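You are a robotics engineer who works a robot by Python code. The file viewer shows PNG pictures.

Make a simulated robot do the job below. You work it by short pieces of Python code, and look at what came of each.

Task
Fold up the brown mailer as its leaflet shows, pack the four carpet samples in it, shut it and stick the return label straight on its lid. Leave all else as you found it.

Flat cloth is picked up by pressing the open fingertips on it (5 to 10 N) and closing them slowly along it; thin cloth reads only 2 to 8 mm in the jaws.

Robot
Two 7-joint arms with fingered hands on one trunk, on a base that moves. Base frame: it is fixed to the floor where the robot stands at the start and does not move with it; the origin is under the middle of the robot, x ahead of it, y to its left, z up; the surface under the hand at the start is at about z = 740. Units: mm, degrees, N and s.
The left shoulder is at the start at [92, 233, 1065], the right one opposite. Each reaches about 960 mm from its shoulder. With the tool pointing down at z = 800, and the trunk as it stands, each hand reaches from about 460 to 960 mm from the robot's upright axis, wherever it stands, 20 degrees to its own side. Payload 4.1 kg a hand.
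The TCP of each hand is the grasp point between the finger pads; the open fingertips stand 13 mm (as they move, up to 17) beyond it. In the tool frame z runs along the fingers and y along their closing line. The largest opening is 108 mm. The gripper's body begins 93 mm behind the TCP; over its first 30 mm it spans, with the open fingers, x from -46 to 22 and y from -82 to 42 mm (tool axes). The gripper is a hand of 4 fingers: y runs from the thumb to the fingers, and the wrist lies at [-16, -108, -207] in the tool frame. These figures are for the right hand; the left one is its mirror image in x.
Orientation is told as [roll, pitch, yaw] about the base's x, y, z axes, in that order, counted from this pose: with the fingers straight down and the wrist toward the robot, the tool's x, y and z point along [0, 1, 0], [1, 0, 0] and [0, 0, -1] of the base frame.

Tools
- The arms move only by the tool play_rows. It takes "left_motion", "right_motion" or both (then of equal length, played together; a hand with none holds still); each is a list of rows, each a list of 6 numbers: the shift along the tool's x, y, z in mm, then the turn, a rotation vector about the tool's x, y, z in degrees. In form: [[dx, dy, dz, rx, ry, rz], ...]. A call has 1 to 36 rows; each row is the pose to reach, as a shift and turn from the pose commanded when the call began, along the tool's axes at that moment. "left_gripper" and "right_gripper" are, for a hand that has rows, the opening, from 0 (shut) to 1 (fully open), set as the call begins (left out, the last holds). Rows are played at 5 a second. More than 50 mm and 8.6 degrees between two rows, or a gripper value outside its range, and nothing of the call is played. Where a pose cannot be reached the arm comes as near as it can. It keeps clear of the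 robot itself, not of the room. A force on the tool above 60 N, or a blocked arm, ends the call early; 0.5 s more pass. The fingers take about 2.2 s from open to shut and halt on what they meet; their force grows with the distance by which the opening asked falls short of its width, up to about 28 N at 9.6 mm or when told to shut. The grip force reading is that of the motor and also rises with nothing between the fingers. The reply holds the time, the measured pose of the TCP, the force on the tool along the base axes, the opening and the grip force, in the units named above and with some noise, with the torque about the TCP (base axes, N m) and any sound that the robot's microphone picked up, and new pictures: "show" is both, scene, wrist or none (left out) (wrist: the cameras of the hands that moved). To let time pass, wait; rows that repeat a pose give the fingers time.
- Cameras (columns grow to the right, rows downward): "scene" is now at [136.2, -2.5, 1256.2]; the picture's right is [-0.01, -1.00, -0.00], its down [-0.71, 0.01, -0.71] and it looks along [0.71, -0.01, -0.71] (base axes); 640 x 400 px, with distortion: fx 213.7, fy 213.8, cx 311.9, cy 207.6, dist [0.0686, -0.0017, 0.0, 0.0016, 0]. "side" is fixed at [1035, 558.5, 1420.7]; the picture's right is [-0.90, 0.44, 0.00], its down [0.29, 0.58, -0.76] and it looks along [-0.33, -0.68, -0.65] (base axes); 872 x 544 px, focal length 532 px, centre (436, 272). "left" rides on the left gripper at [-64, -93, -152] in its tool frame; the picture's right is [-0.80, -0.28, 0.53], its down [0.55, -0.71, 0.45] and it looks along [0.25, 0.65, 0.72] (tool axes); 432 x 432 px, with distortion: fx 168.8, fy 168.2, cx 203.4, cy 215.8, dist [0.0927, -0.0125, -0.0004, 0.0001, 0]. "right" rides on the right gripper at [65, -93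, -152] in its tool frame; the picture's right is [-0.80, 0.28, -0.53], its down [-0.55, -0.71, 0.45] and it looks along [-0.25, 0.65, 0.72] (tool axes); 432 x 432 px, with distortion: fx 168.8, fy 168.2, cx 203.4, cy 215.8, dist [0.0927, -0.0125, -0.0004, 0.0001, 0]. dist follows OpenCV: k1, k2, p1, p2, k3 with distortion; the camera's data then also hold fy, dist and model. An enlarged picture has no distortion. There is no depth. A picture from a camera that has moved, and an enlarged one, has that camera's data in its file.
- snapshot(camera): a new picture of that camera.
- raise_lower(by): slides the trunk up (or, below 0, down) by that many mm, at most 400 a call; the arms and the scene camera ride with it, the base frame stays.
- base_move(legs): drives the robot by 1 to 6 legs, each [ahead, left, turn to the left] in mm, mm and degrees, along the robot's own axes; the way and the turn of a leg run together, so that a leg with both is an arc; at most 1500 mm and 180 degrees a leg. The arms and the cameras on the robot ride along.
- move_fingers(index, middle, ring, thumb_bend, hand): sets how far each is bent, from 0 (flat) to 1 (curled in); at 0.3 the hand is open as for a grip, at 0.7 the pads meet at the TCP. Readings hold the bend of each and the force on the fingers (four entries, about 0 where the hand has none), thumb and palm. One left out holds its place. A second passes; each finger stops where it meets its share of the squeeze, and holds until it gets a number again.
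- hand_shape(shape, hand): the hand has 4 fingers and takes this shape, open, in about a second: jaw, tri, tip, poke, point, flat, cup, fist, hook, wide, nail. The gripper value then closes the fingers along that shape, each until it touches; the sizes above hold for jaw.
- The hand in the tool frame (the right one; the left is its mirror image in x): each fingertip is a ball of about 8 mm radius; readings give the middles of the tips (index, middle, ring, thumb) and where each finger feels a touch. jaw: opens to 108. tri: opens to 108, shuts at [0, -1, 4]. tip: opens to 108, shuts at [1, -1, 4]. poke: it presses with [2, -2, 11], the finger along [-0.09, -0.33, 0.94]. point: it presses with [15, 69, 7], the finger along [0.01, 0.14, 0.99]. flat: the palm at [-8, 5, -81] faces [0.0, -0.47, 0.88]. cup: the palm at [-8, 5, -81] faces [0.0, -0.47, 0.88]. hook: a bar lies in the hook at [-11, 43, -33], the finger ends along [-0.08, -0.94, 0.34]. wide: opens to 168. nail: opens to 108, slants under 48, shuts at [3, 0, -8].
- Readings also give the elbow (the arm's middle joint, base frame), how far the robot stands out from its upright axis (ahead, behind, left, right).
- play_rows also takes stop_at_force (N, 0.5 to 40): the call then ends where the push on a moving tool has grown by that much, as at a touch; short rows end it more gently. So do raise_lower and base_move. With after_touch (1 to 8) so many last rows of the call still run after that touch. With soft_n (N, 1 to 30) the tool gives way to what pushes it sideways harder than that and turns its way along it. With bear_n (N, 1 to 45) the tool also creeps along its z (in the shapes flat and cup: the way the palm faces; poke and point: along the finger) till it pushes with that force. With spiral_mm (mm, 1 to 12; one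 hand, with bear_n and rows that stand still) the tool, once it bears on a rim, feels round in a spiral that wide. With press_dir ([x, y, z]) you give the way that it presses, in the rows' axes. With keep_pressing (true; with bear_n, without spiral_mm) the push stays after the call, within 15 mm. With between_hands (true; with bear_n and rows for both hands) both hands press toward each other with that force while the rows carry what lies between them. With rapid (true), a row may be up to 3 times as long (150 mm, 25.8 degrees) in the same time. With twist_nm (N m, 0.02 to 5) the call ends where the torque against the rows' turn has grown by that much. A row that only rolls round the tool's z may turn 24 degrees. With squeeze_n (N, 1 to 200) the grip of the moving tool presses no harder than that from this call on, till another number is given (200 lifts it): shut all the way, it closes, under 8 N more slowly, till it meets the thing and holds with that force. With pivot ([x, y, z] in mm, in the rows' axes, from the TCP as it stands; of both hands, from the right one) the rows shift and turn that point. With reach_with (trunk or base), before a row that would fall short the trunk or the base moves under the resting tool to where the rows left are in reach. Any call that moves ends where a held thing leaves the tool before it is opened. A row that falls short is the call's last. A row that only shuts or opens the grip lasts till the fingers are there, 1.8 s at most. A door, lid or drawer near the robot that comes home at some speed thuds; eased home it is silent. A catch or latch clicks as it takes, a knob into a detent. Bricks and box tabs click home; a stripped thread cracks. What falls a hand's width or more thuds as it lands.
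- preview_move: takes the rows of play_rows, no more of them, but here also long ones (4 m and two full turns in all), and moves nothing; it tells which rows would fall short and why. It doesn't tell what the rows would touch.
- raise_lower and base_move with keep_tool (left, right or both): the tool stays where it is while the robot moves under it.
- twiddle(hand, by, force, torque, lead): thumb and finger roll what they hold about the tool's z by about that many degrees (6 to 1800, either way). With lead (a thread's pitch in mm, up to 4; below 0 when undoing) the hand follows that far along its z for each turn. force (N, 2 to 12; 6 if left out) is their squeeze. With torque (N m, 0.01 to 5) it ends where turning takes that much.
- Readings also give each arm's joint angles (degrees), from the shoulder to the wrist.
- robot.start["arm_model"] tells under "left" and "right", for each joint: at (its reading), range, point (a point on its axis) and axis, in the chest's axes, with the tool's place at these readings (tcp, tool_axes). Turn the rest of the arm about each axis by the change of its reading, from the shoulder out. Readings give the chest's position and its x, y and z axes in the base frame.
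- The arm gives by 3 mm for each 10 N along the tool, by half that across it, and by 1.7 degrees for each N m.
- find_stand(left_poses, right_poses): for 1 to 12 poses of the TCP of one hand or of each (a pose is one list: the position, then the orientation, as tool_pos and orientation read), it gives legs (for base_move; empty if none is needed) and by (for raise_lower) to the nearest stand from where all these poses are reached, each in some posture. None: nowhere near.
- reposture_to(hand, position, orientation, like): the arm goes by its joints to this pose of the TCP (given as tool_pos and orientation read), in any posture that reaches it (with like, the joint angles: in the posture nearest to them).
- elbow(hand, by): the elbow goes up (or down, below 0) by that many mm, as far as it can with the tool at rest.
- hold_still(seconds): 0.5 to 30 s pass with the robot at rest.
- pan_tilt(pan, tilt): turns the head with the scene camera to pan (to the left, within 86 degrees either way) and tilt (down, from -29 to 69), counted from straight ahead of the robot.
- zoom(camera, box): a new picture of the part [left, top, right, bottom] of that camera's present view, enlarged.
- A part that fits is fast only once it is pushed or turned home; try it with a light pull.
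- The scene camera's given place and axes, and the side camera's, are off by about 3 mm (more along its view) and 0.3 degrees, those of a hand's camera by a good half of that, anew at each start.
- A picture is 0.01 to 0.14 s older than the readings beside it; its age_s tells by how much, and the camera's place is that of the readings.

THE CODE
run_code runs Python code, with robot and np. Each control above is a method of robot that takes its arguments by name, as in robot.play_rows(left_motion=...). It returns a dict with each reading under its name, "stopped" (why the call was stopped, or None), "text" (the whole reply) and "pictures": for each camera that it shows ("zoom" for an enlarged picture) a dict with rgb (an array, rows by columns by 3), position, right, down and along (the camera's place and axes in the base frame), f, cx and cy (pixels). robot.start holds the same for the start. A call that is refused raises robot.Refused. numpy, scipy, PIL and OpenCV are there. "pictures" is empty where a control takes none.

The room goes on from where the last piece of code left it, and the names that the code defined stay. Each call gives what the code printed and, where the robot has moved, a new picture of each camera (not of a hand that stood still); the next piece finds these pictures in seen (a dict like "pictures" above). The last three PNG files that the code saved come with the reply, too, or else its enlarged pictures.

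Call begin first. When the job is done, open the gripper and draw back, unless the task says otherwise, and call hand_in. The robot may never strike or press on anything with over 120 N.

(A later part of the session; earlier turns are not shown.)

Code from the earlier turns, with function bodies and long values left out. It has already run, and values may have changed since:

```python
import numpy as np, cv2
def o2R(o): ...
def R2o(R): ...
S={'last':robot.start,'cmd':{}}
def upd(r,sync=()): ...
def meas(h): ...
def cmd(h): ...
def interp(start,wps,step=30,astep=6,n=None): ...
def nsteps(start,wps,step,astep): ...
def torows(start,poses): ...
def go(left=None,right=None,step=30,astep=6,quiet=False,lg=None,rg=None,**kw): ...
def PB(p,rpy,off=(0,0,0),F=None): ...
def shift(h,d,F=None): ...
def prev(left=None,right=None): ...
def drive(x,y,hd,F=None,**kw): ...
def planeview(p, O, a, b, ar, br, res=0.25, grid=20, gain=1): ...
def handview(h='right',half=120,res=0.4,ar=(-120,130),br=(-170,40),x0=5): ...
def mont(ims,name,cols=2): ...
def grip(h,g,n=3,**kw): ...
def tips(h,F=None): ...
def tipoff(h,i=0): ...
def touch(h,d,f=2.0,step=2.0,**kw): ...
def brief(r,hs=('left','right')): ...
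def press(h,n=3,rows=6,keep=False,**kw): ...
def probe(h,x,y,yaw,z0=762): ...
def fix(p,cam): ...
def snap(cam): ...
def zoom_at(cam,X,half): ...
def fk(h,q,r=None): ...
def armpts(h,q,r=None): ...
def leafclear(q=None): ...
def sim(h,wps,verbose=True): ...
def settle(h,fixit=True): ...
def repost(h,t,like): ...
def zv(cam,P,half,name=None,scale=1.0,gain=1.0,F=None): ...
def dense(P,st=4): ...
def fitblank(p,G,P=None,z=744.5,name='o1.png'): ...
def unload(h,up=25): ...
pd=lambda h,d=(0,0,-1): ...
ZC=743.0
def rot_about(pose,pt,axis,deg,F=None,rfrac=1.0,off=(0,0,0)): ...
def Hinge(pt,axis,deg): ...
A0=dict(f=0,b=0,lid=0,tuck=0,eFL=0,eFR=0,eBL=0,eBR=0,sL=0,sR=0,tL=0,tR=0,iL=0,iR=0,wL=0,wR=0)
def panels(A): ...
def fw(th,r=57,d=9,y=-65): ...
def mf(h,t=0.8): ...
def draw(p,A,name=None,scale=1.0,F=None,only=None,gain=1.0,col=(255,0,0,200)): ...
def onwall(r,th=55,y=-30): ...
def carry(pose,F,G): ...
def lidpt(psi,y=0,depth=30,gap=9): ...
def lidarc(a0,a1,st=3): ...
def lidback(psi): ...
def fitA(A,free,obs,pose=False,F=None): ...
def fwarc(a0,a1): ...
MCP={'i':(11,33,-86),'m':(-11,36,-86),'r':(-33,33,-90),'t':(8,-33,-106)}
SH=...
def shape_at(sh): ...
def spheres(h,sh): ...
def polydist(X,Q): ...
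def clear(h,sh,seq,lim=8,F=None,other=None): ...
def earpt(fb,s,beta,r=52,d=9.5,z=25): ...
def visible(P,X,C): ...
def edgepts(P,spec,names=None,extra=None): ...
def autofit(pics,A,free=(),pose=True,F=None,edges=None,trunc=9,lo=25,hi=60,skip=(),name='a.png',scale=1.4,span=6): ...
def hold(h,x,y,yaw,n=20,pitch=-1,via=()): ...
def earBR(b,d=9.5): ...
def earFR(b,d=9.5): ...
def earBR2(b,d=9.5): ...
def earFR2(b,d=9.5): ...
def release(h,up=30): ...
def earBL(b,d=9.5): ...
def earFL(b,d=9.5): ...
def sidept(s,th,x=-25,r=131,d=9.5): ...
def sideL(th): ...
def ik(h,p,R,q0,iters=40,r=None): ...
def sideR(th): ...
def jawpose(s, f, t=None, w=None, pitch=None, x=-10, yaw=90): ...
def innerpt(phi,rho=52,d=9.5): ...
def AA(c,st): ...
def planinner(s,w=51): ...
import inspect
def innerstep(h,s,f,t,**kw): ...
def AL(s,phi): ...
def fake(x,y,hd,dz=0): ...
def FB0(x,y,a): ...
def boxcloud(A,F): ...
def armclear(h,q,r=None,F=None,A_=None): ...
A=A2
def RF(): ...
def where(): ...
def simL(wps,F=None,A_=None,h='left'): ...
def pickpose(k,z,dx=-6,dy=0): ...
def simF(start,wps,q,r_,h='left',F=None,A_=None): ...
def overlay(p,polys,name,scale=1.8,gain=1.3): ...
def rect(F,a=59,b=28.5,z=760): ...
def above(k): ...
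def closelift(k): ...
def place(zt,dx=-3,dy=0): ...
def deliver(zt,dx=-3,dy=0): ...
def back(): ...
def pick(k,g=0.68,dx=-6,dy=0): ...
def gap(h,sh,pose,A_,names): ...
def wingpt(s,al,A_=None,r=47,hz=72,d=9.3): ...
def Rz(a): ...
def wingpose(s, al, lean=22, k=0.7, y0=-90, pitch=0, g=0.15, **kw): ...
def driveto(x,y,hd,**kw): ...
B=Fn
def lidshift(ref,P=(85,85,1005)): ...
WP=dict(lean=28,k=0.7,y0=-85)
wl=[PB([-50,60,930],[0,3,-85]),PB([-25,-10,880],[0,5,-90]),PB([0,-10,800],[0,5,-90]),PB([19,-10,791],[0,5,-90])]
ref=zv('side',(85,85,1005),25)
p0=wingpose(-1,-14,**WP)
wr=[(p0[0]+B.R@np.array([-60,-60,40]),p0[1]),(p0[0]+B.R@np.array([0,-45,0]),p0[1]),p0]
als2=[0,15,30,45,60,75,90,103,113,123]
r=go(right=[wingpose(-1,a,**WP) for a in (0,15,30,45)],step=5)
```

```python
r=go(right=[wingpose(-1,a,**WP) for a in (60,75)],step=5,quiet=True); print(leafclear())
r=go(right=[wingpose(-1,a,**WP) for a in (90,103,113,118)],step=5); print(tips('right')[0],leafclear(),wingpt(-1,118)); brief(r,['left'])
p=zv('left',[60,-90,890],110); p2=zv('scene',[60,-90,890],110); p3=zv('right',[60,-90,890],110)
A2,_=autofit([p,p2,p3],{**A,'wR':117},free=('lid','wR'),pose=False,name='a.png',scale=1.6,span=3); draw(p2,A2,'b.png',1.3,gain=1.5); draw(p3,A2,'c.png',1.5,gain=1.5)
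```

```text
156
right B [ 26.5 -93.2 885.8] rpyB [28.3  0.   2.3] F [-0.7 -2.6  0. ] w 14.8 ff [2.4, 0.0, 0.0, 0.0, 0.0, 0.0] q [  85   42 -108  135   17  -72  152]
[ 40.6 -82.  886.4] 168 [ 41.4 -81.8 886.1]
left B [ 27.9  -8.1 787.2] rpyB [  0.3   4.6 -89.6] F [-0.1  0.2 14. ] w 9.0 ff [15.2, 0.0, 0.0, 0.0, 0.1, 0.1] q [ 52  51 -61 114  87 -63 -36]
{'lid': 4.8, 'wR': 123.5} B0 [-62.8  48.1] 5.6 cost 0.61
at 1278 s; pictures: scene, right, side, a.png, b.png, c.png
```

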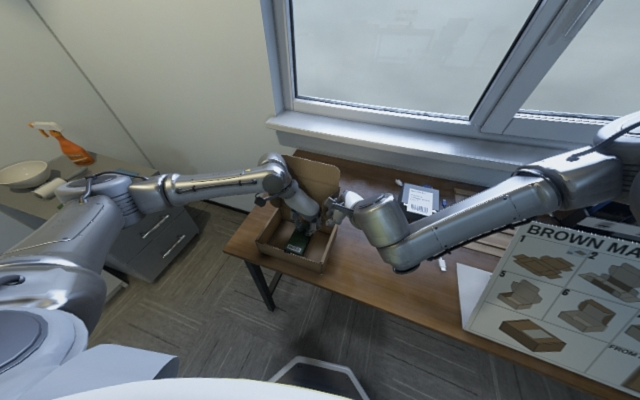

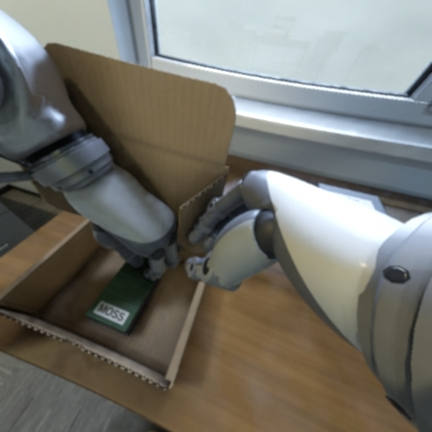

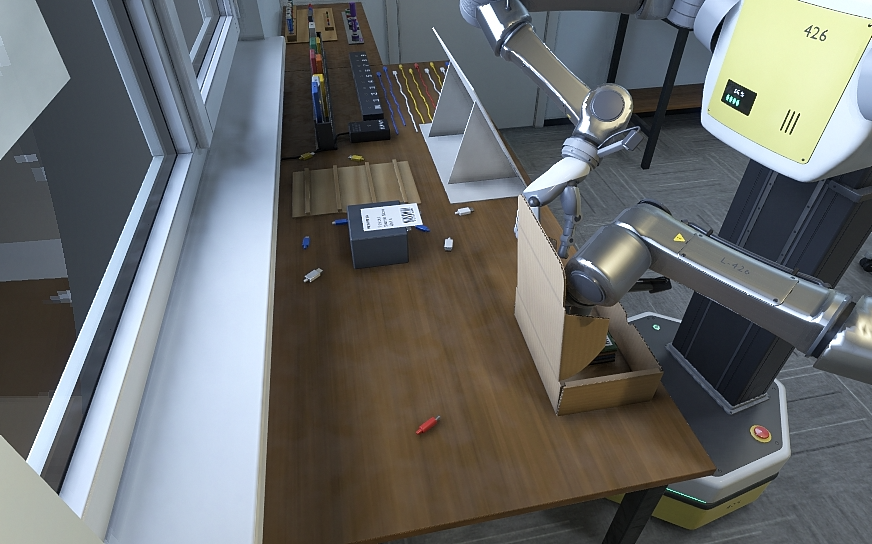

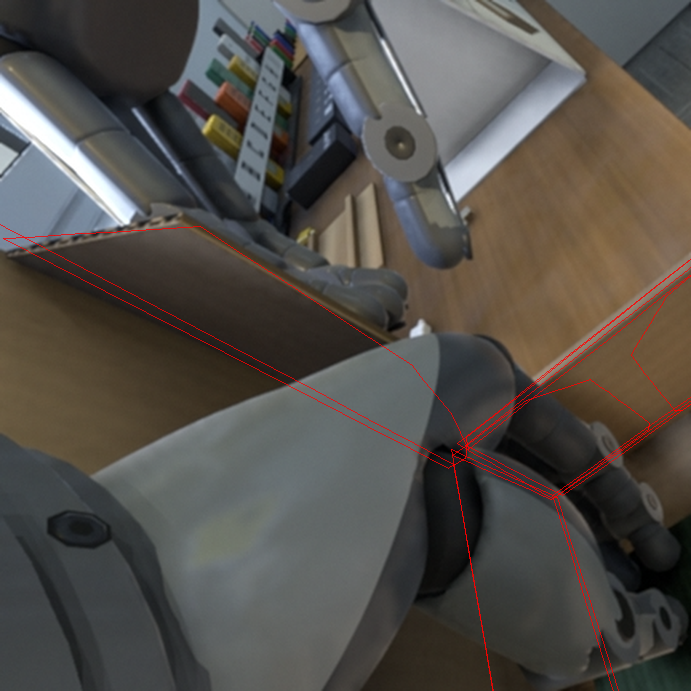

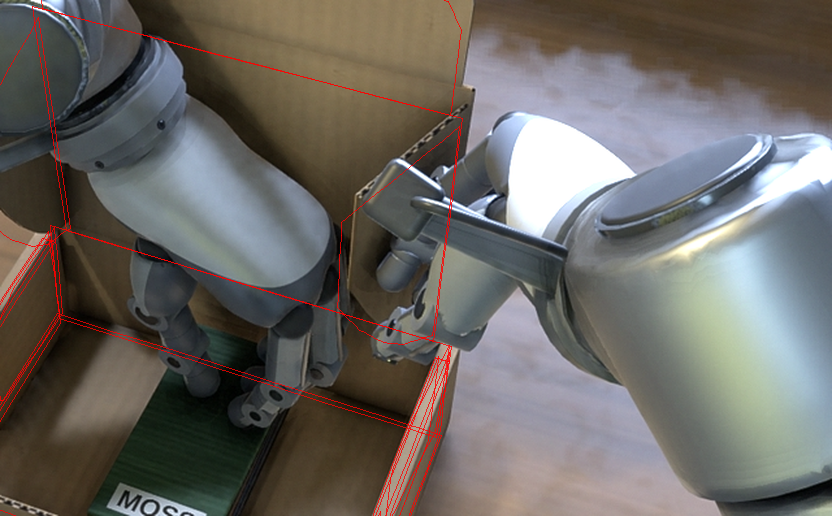

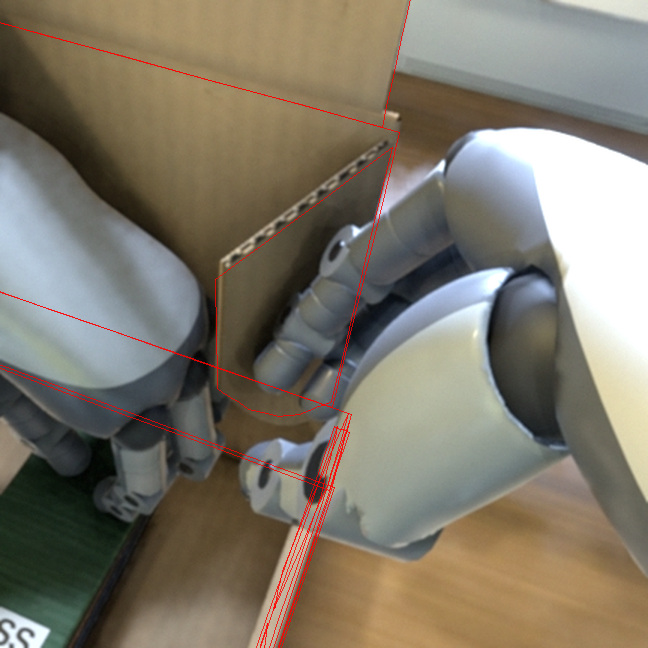

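```python
r=go(right=[wingpose(-1,a,**WP) for a in (105,90,75,62)],step=6,quiet=True)
r=go(right=[shift('right',[-40,-40,30]),PB([-70,-170,930],[0,-5,55])],step=15,quiet=True); print(leafclear())
release('left',12)
go(left=[PB([0,-10,810],[0,5,-90]),PB([-35,-10,880],[0,5,-90]),PB([-80,60,930],[0,0,-70]),PB([-90,150,930],[0,-5,-55])],step=15)
A.update(wR=85,wL=85)
ps=[zv('right',[20,0,870],200),zv('left',[20,0,870],200),zv('side',[20,0,850],220),zv('scene',[20,0,850],220)]
A2,Fn=autofit(ps,A,free=('b','lid','wL','wR','tuck'),pose=True,name='a.png',span=2,scale=1.8); draw(ps[1],A2,'b.png',1.8,F=Fn); draw(ps[2],A2,'c.png',1.0,F=Fn)
```

```text
!! off right 12.1 4.0
252
left B [-90.7 149.4 929.7] rpyB [ -0.2  -4.9 -55.1] F [-0.4  0.5 -0.2] w 8.6 ff [0.1, 0.0, 0.1, 0.0, 0.1, 0.0] q [ 32  98 -40 140 103 -36 -21]
{'b': 84.6, 'lid': 1.7, 'wL': 81.5, 'wR': 76.4, 'tuck': -3.1} B0 [-64.2  48.2] 5.2 cost 0.43
at 1293 s; pictures: scene, right, left, side, a.png, b.png, c.png
```

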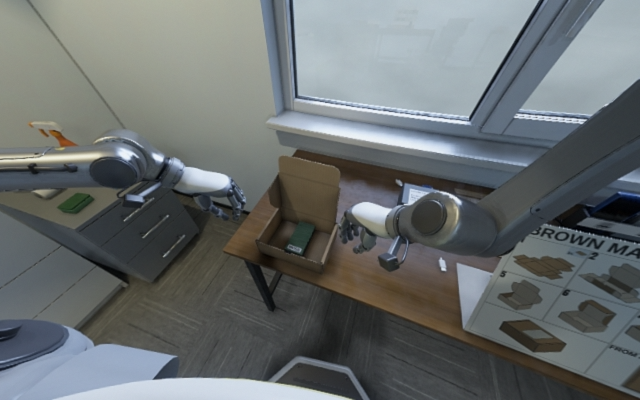

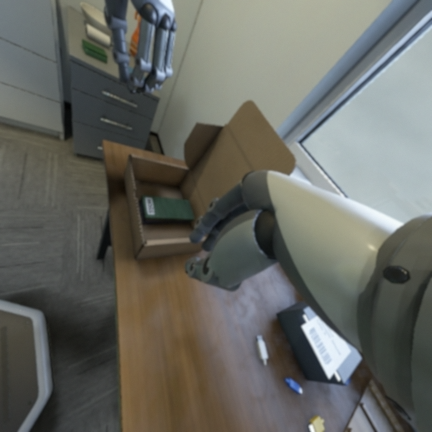

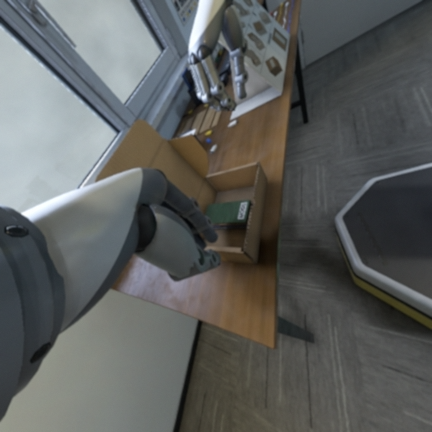

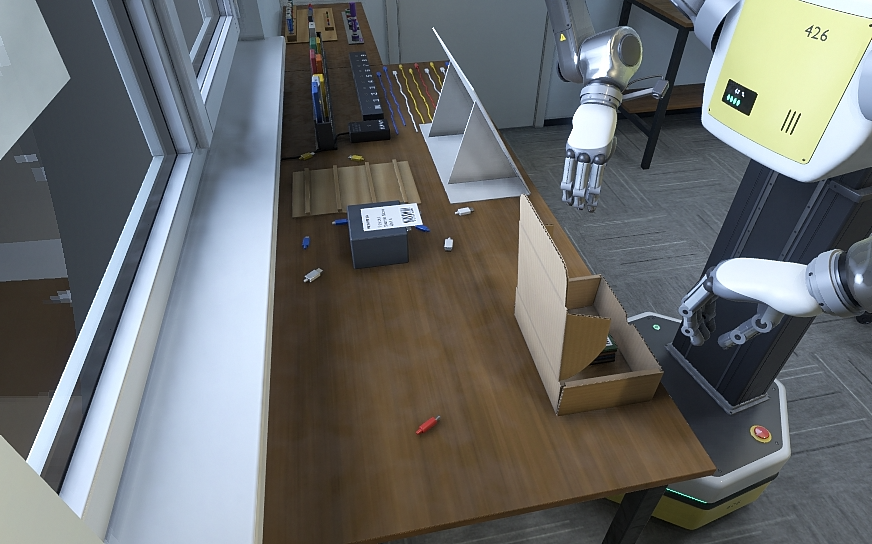

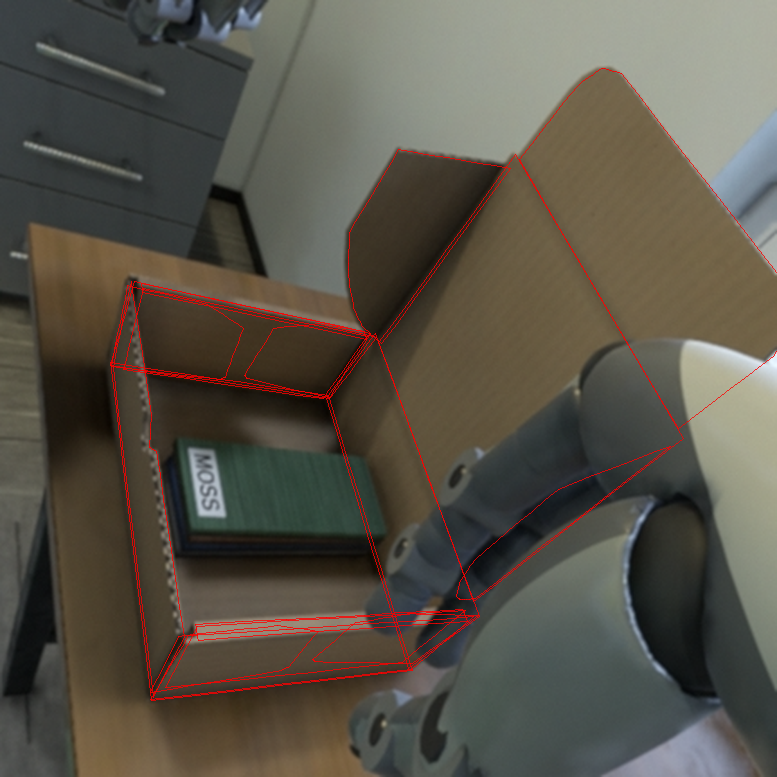

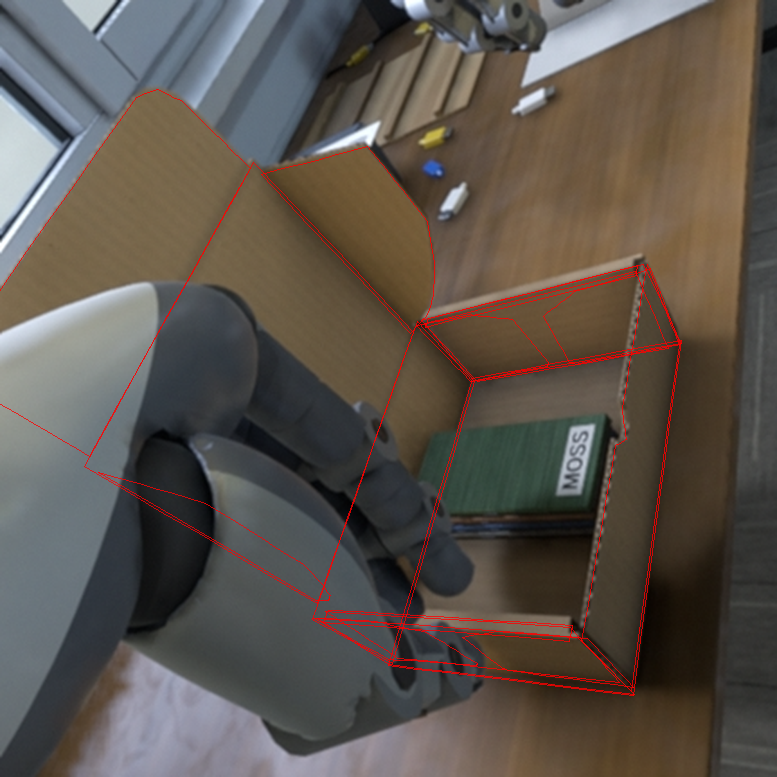

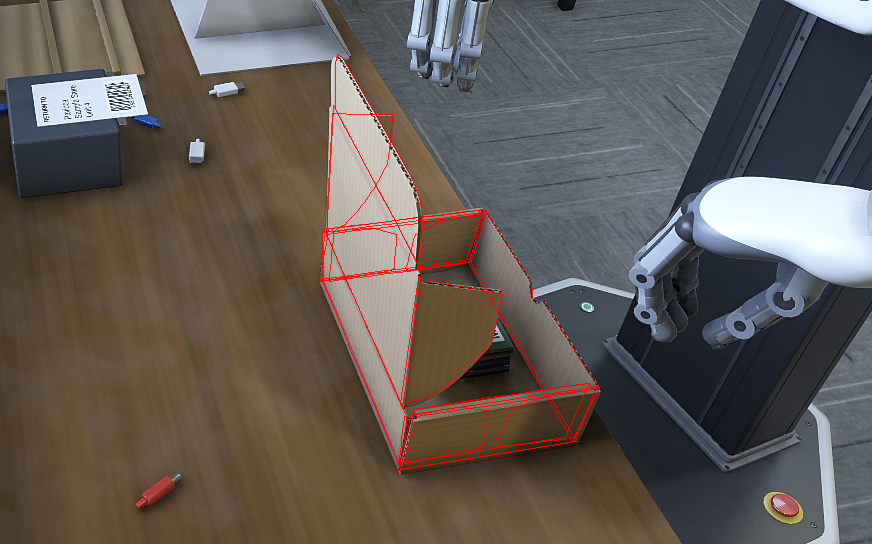

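```python
r=upd(robot.base_move(legs=[[-100,0,0]],keep_tool='both'),('left','right')); print(r['stopped'],where()); brief(r)
B=Fn; A.update(b=84.6,lid=1.7,tuck=-3)
pa=zv('scene',[50,-100,890],75); pb=zv('scene',[50,100,890],75)
for p,k,n in ((pa,'wR','a.png'),(pb,'wL','b.png')):
    overlay(p,[B.w(panels({**A,k:w})[k][[4,5,6]]) for w in (75,85,95)],n,1.5,1.5)
```

```text
None (array([-610.5, -247.4]), 16.7)
left B [-89.8 148.5 929. ] rpyB [ -0.2  -4.9 -55.2] F [ 0.2 -0.5 -0.5] w 8.6 ff [0.0, 0.0, 0.1, 0.1, 0.0, 0.1] q [ 42  83 -42 123 104 -49 -24]
right B [ -58.7 -170.5  926.7] rpyB [ 3.8 -4.8 53.5] F [-0.3  0.1  0.5] w 14.8 ff [0.1, 0.1, 0.0, 0.1, 0.0, 0.0] q [ 120   46 -143  127  -12  -24  142]
at 1296 s; pictures: scene, side, a.png, b.png
```

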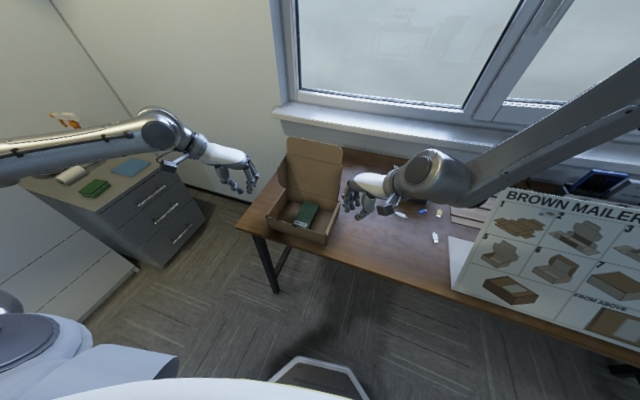

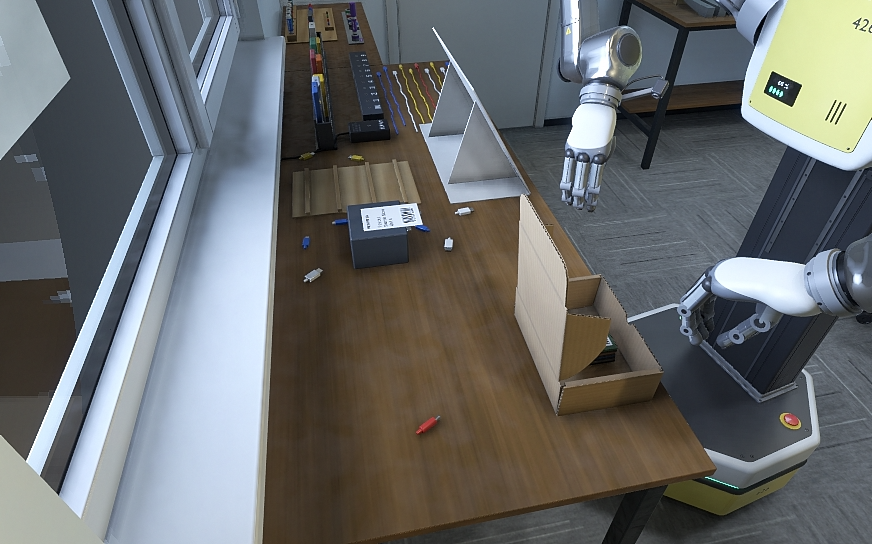

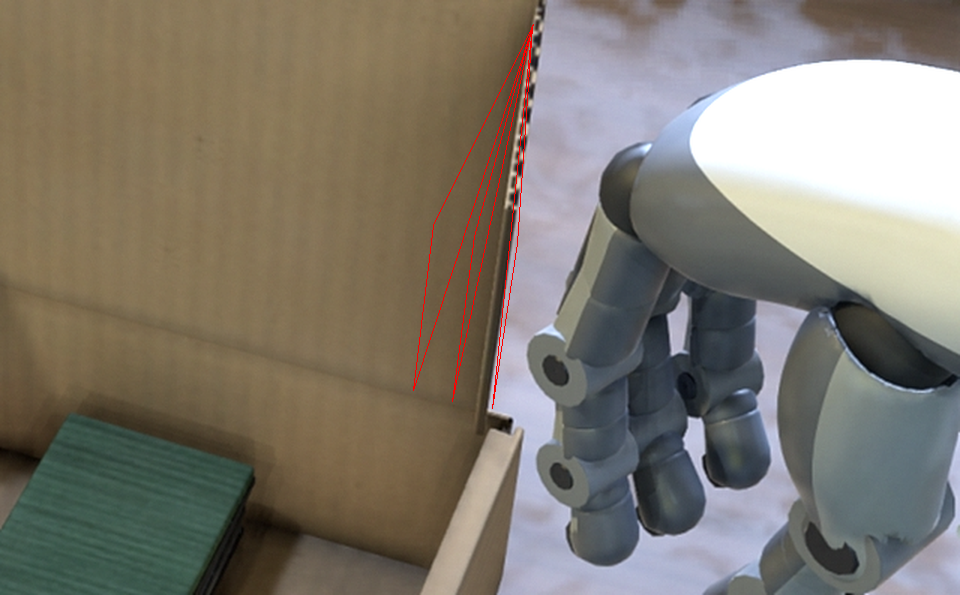

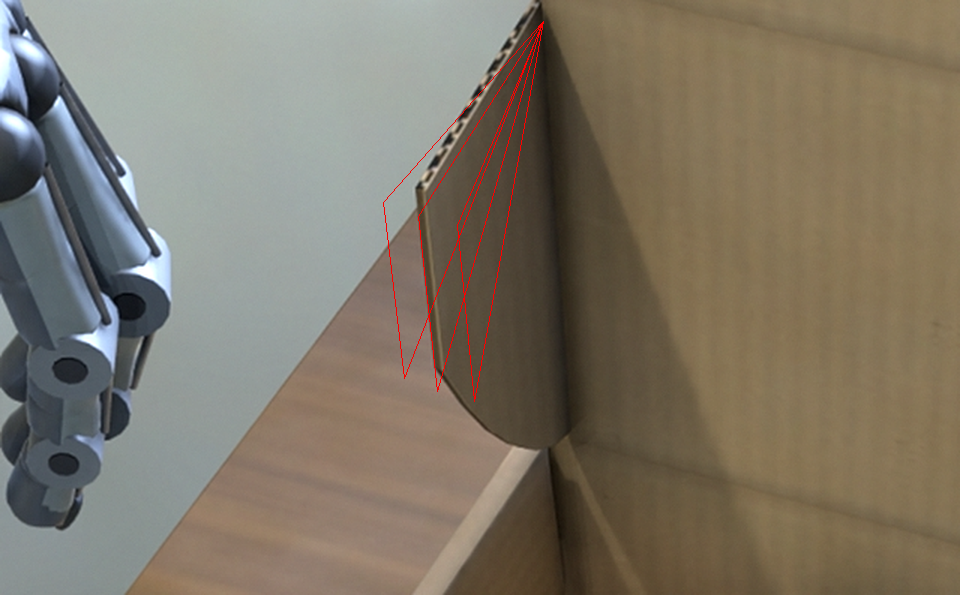

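```python
A.update(wL=86,wR=79)
r=upd(robot.hand_shape(shape='wide',hand='right')); print(r['right_width'],r['right_fingertips'],r['right_bend'])
for g in (0.93,0.87,1.0):
    r=grip('right',g,3); print(g,r['right_width'],r['right_fingertips'],r['right_bend'])
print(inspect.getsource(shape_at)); print(MCP); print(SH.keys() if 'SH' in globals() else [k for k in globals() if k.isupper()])
zv('side',[-60,-170,960],150,'a.png'); zv('left',[-60,-170,960],150,'b.png',scale=1.6)
```

```text
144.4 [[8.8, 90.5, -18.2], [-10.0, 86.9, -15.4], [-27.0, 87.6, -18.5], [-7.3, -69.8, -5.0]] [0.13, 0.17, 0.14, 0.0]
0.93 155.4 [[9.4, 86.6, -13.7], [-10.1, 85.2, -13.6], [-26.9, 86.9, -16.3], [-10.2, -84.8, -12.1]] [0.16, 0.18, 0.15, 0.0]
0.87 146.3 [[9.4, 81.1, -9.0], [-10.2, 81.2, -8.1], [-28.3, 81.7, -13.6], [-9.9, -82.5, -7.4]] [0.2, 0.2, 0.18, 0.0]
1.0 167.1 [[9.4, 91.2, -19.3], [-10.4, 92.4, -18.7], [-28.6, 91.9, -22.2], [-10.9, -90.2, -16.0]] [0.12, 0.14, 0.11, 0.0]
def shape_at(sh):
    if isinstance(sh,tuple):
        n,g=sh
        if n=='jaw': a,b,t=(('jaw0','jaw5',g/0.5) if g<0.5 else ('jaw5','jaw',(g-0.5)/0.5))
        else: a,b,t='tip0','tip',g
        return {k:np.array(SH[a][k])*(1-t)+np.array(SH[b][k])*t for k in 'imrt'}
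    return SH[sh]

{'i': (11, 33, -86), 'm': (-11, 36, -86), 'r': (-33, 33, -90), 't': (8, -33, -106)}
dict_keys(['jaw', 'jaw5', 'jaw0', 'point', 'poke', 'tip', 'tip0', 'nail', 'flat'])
at 1301 s; pictures: scene, right, side, a.png, b.png
```

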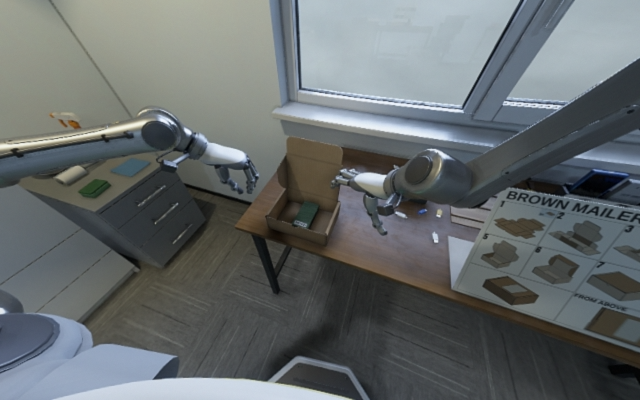

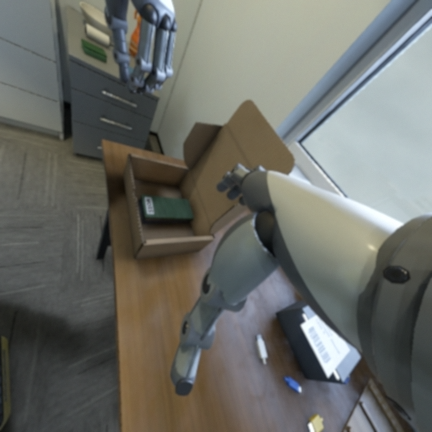

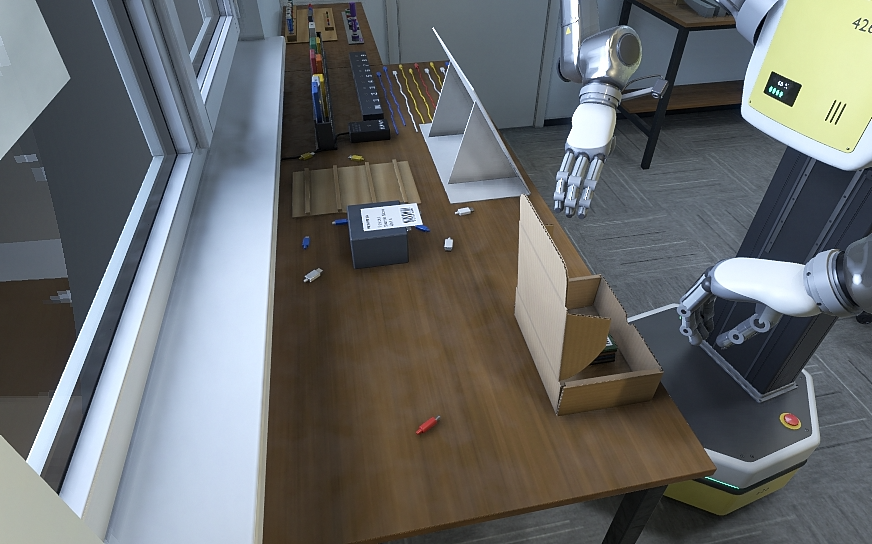

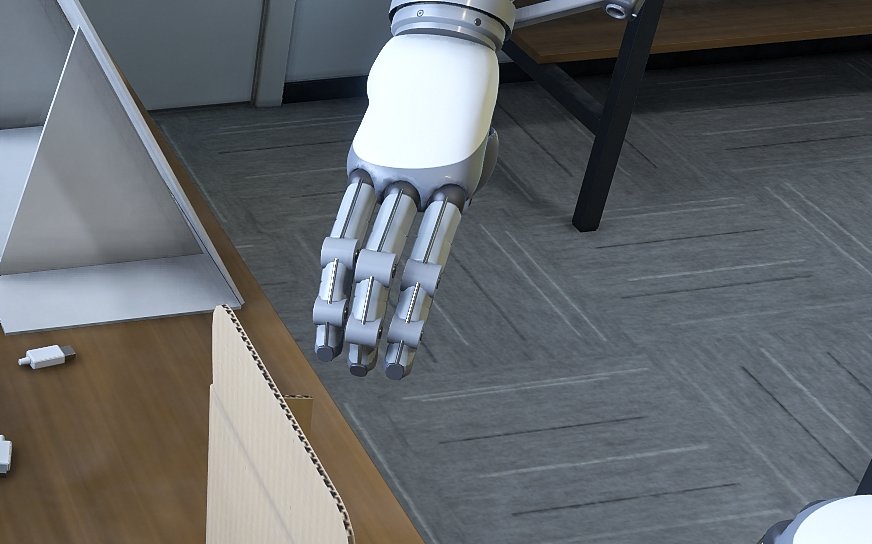

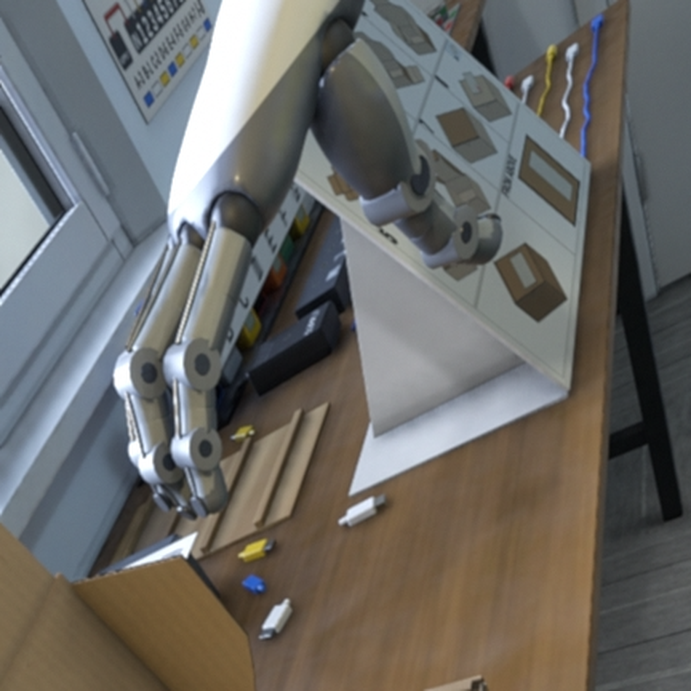

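```python
r=upd(robot.hand_shape(shape='jaw',hand='right')); grip('right',0.3,2)
def tuckM(A_):
    A_={**A0,**A_}; z=ZC
    Ml=Hinge([74,0,z],[0,-1,0],A_['b'])@Hinge([142,0,z],[0,-1,0],A_['lid'])
    return Ml,Ml@Hinge([286,0,z],[0,-1,0],A_['tuck'])
def tuckpinch(lid,gam,lead=0,s=33,y=15,back=0):
    A_={**A,'lid':lid,'tuck':gam}; Ml,Mt=tuckM(A_)
    P=(Mt@np.array([286+s+back,y,ZC,1]))[:3]; ang=A_['b']-90+lid+gam
    return PB(P,[0,-(ang+lead),0],off=(0,0,3.5)),A_
plan=[tuckpinch(1.7-20*min(1,g/80),g,15*min(1,g/30)) for g in (0,10,20,30,45,60,75,88)]
anc=PB([-42,-104.5,785],[0,-22,90],off=(0,0,3.5))
for p,a in plan: print(B.l(p[0]),R2o(B.R.T@p[1]))
pre=[PB([-20,100,1060],[0,-5,-25]),tuckpinch(1.7,-2,back=55)[0],tuckpinch(1.7,-2)[0]]
simL(pre+[p for p,_ in plan]); print(prev(left=pre+[p for p,_ in plan])[:300])
clear('left',('jaw',0.03),plan,other=(('jaw',0.08),anc),lim=25)
wa=[PB([-42,-125,870],[0,-22,90]),anc]
simL(wa,h='right'); clear('right',('jaw',0.3),[(p,A) for p in interp(wa[0],[anc],10,10)],lim=10)
clear('right',('jaw',0.08),[(anc,{**A,'lid':l,'tuck':70}) for l in (20,35,50,60)],lim=15)
```

```text
[ 92.   15.  990.8] [-0.   3.7 -0. ]
[ 93.2  15.  990.2] [ 0.  -8.8  0. ]
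[ 94.4  15.  988.7] [ -0.  -21.3   0. ]
[ 95.8  15.  986.1] [ -0.  -33.8   0. ]
[ 98.5  15.  980.9] [ -0. -45.   0.]
[101.9  15.  973.8] [ -0.  -56.3   0. ]
[106.   15.  965.2] [ -0.  -67.5   0. ]
[105.1  15.  957.5] [ -0.  -79.3   0. ]
simL q [ 31  39 -52  92 -86 -49 128] err 0.3 {'leaf': (504, 433), 'box': (60, 86), 'disp': (420, 357)}
every row is in reach
left fingertips at the last pose, as now bent (base frame): [[678.0, 118.0, 970.0], [683.0, 134.0, 969.0], [684.0, 153.0, 970.0], [675.0, 127.0, 945.0]]
  clear: lid/t3:21@7, otherhand/cam:24@7, tuck/i1:10@3, tuck/i2:2@3, tuck/i3:1@0, tuck/m1:20@7, tuck/m2:8@7, tuck/m3:1@0, tuck/r1:17@3, tuck/r2:5@3, tuck/r3:0@3, tuck/t2:6@0, tuck/t3:0@0
simL q [ 59  46 -88  95 -48  12 111] err 0.4 {'leaf': (119, 252), 'box': (142, 169), 'disp': (235, 327)}
  clear: eFR/i3:8@6, eFR/m3:7@6, eFR/r3:9@8, iR/i3:6@6, iR/m3:6@6, iR/r3:6@6, sR/r3:10@6, tR/i3:5@6, tR/m3:5@6, tR/r3:5@6
  clear: eFR/i1:15@3, eFR/i2:1@3, eFR/i3:1@3, eFR/m2:5@3, eFR/m3:-1@0, eFR/r2:4@0, eFR/r3:-3@0, eFR/t3:5@0, iR/i1:11@0, iR/i2:-2@0, iR/i3:0@3, iR/m2:5@3, iR/m3:0@3, iR/r2:2@3, iR/r3:-2@0, iR/t3:6@3, lid/i1:11@3, lid/m1:-2@3, lid/palm:5@3, lid/r1:-4@3, sR/i1:12@0, sR/i2:2@0, sR/i3:4@3, sR/m2:9@3, sR/m3:4@3, sR/r2:6@3, sR/r3:2@0, sR/t2:15@3, sR/t3:2@3, tR/i1:12@0, tR/i2:-2@3, tR/i3:-1@0, tR/m2:5@3, tR/m3:5@3, tR/r2:0@0, tR/r3:0@0, tuck/i1:4@3, tuck/m1:6@3, tuck/palm:11@3, wR/i1:-1@3, wR/i2:0@3, wR/m1:-10@3, wR/m2:10@3, wR/m3:13@3, wR/palm:-4@1, wR/r1:-11@1, wR/r2:1@3, wR/r3:6@3
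at 1305 s; pictures: scene, right, side
```

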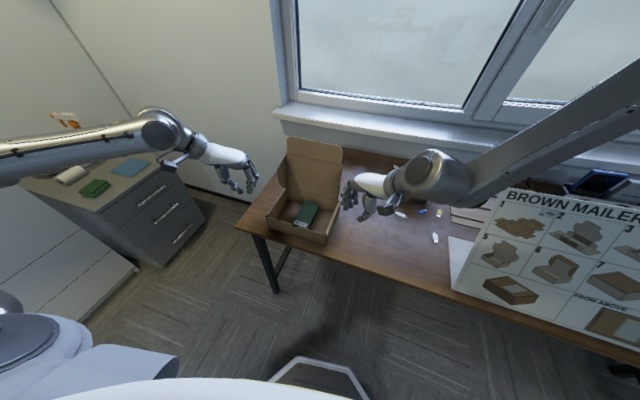

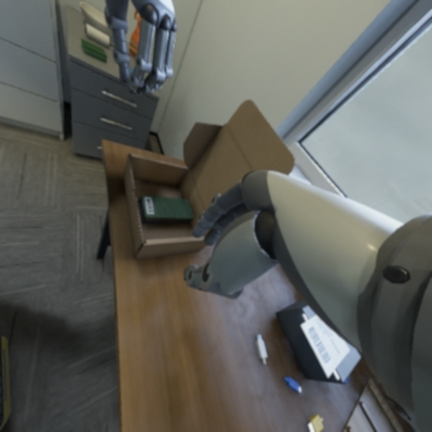

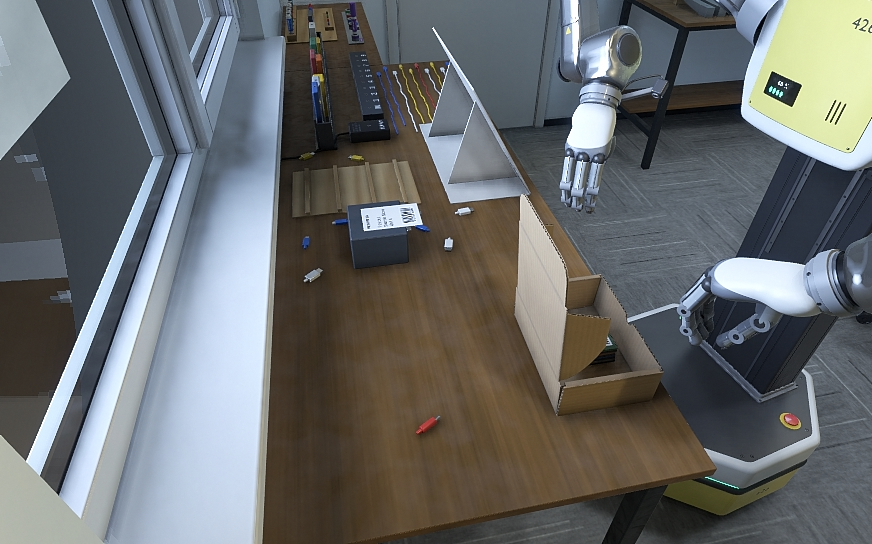

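```python
q=np.array(S['last']['left_joint angles'])
for p,R in interp(cmd('left'),pre+[p for p,_ in plan],60,12):
    q,e,a=ik('left',p,R,q); print(np.round(B.l(p)),np.round(q).astype(int),round(e))
anc=PB([-45,-104.5,783],[0,-6,90],off=(0,0,3.5)); wa=[PB([-45,-112,870],[0,-6,90]),PB([-45,-104.5,830],[0,-6,90])]
clear('right',('jaw',0.3),[(p,A) for p in interp(cmd('right'),wa+[anc],10,10)],lim=12)
go(right=wa,step=15,quiet=True); settle('right'); go(right=[anc],step=10,quiet=True); settle('right')
r=grip('right',0,6,squeeze_n=22); brief(r,['right']); print(tips('right'),leafclear())
```

```text
[-66. 132. 973.] [ 48  83 -44 126  93 -49  -3] 0
[ -43.  116. 1016.] [ 54  80 -44 127  84 -54  15] 0
[ -20.  100. 1060.] [ 61  77 -45 127  77 -62  31] 0
[  20.   72. 1055.] [ 67  67 -50 122  71 -71  42] 0
[  59.   43. 1050.] [ 73  58 -55 114  67 -78  51] 0
[  99.   15. 1045.] [ 78  49 -58 104  65 -84  57] 0
[ 93.  15. 991.] [ 73  49 -61 106  60 -80  59] 0
[ 92.  15. 991.] [ 72  50 -61 108  58 -80  61] 0
[ 93.  15. 991.] [ 69  51 -61 112  50 -77  64] 0
[ 93.  15. 990.] [ 66  52 -61 115  41 -74  67] 0
[ 94.  15. 989.] [ 63  53 -62 118  32 -72  70] 0
[ 94.  15. 989.] [ 60  53 -62 119  22 -70  73] 0
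[ 95.  15. 987.] [ 56  52 -62 120  12 -67  76] 0
[ 96.  15. 986.] [ 52  52 -62 119   2 -65  79] 0
[ 99.  15. 981.] [ 45  49 -60 116 -18 -59  84] 0
[102.  15. 974.] [ 38  45 -57 110 -39 -52  93] 0
[106.  15. 965.] [ 33  41 -53 101 -63 -46 108] 0
[105.  15. 958.] [ 31  39 -52  92 -86 -49 128] 0
  clear: eFR/r3:11@18, tR/i3:11@15, tR/m3:11@15, tR/r3:11@16
right B [ -43.8 -104.3  785.1] rpyB [ 0.5 -6.2 89.9] F [ 0.5  0.4 -0.8] w 4.0 ff [11.2, 7.7, 2.6, 0.1, 21.2, 0.0] q [  87   39 -118   98  -28    3  113]
[[ -53.3  -96.8  782.3]
 [ -34.4  -97.5  781.3]
 [ -16.6  -96.3  785.5]
 [ -44.3 -115.6  781. ]] 172
at 1314 s; pictures: scene, right, side
```

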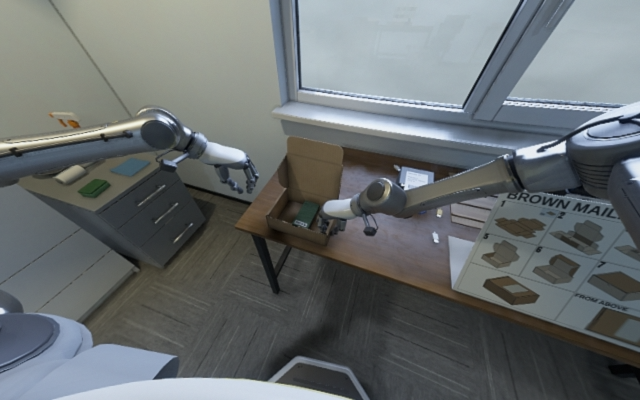

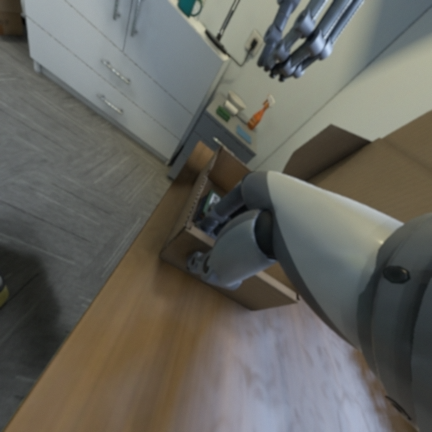

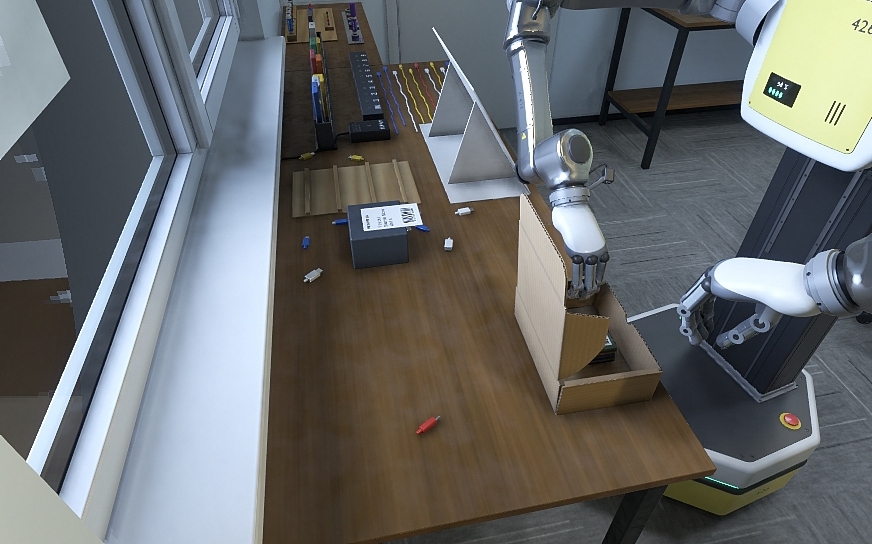

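```python
r=go(right=[shift('right',[0,0,-2])]*2,step=1)
go(left=pre[:2],lg=0.35,step=20); settle('left')
ps=[zv('left',[60,0,940],130),zv('side',[20,0,880],220),zv('scene',[20,0,880],220)]
A2,Fn=autofit(ps,A,free=('lid','tuck'),pose=True,name='a.png',span=2,scale=1.6); draw(ps[1],A2,'c.png',1.0,F=Fn)
```

```text
right B [ -43.6 -103.5  785.2] rpyB [ 0.5 -6.2 89.9] F [1.3 0.2 4. ] w 3.9 ff [11.5, 8.0, 2.7, 0.1, 21.0, 0.0] q [  87   39 -118   98  -28    2  113]
left B [  99.5   13.8 1049.3] rpyB [-0.1  5.6  0.3] F [ 0.7 -0.2  0.5] w 36.6 ff [0.0, 0.1, 0.0, 0.1, 0.0, 0.0] q [ 78  50 -58 105  65 -84  58]
{'lid': 0.3, 'tuck': 2.2} B0 [-60.5  45.6] 6.5 cost 0.47
at 1321 s; pictures: scene, left, side, a.png, c.png
```

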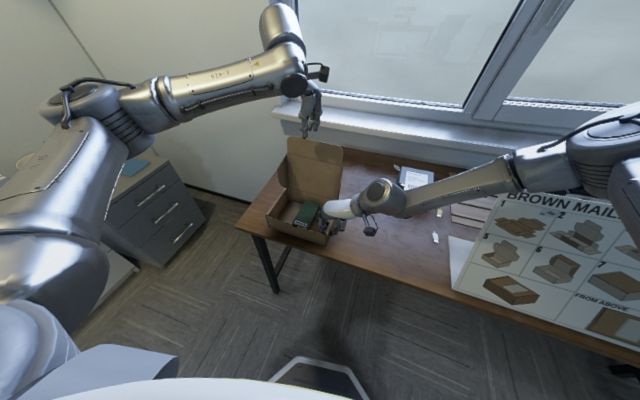

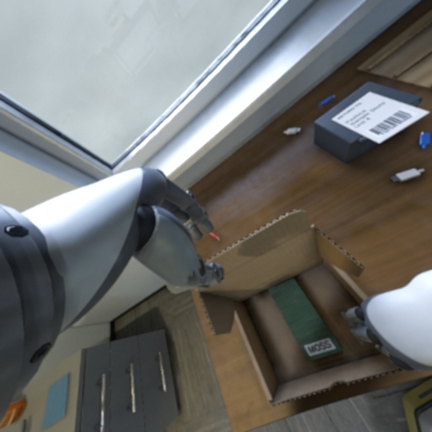

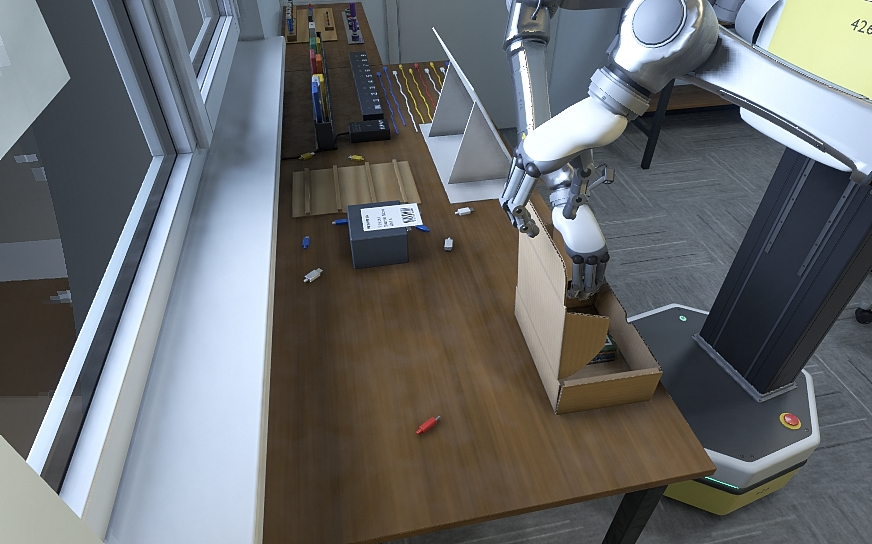

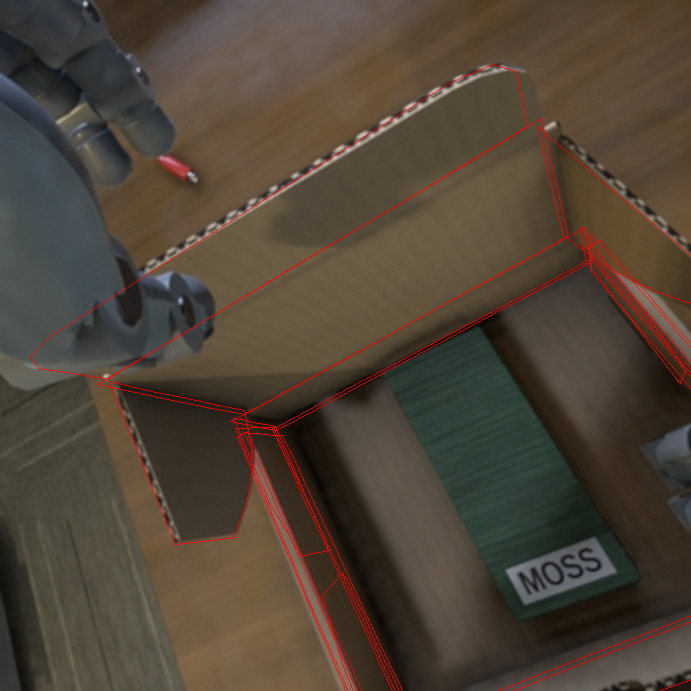

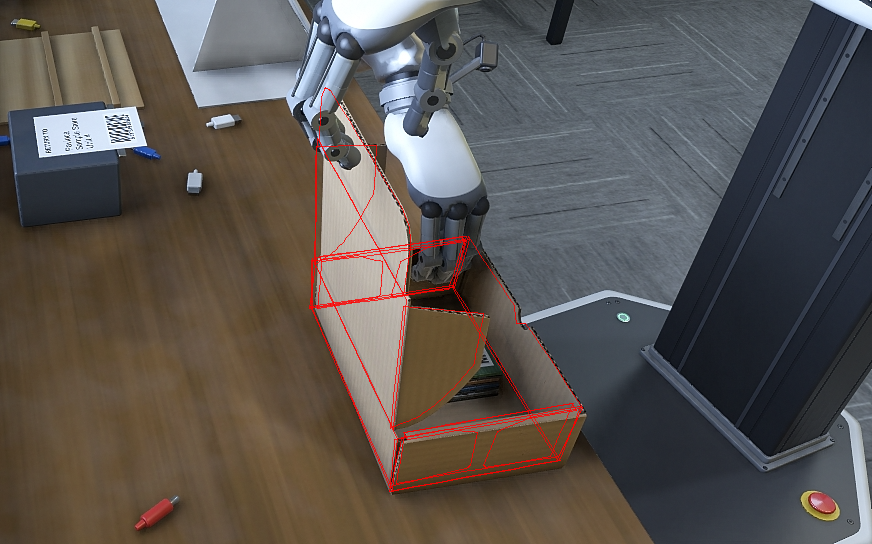

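```python
go(left=[pre[2]],step=10,quiet=True); settle('left')
r=grip('left',0,8,squeeze_n=200); brief(r); print(tips('left'))
r=go(left=[p for p,_ in plan[:4]],step=5,astep=3); brief(r,['right'])
p=zv('side',[80,0,930],150); A2,_=autofit([p],{**A,'lid':-5,'tuck':28},free=('lid','tuck'),pose=False,name='a.png',scale=1.0,span=6)
zv('right',[80,0,950],120,'b.png',scale=1.5,gain=1.4)
```

```text
left B [ 92.8  13.3 990.3] rpyB [ 0.2  5.7 -0.3] F [0.5 0.9 0.8] w 0.0 ff [13.5, 9.2, 4.5, 0.0, 26.9, 0.0] q [ 72  49 -60 107  60 -81  59]
right B [ -43.6 -103.8  785.2] rpyB [ 0.5 -6.2 89.9] F [-0.   1.1  5. ] w 4.0 ff [11.1, 8.1, 2.7, 0.0, 21.0, 0.0] q [  87   39 -119   98  -28    2  113]
[[ 97.8   4.4 987. ]
 [ 98.3  22.5 985.9]
 [ 99.6  41.4 990.1]
 [ 84.7  12.2 987.9]]
left B [ 93.8  11.9 986.6] rpyB [ -0.1 -33.2  -0.6] F [-1.4  1.   3.3] w 0.0 ff [14.6, 10.9, 7.2, 0.1, 32.8, 0.1] q [ 52  52 -61 120   3 -65  78]
right B [ -43.5 -104.   785.1] rpyB [ 0.5 -6.1 90.1] F [-0.4  0.5  4. ] w 4.0 ff [10.4, 7.9, 2.9, 0.0, 20.7, 0.0] q [  86   39 -118   98  -28    3  113]
{'lid': -2.9, 'tuck': 14.7} B0 [-64.2  48.2] 5.2 cost 0.37
at 1332 s; pictures: scene, left, side, a.png, b.png
```

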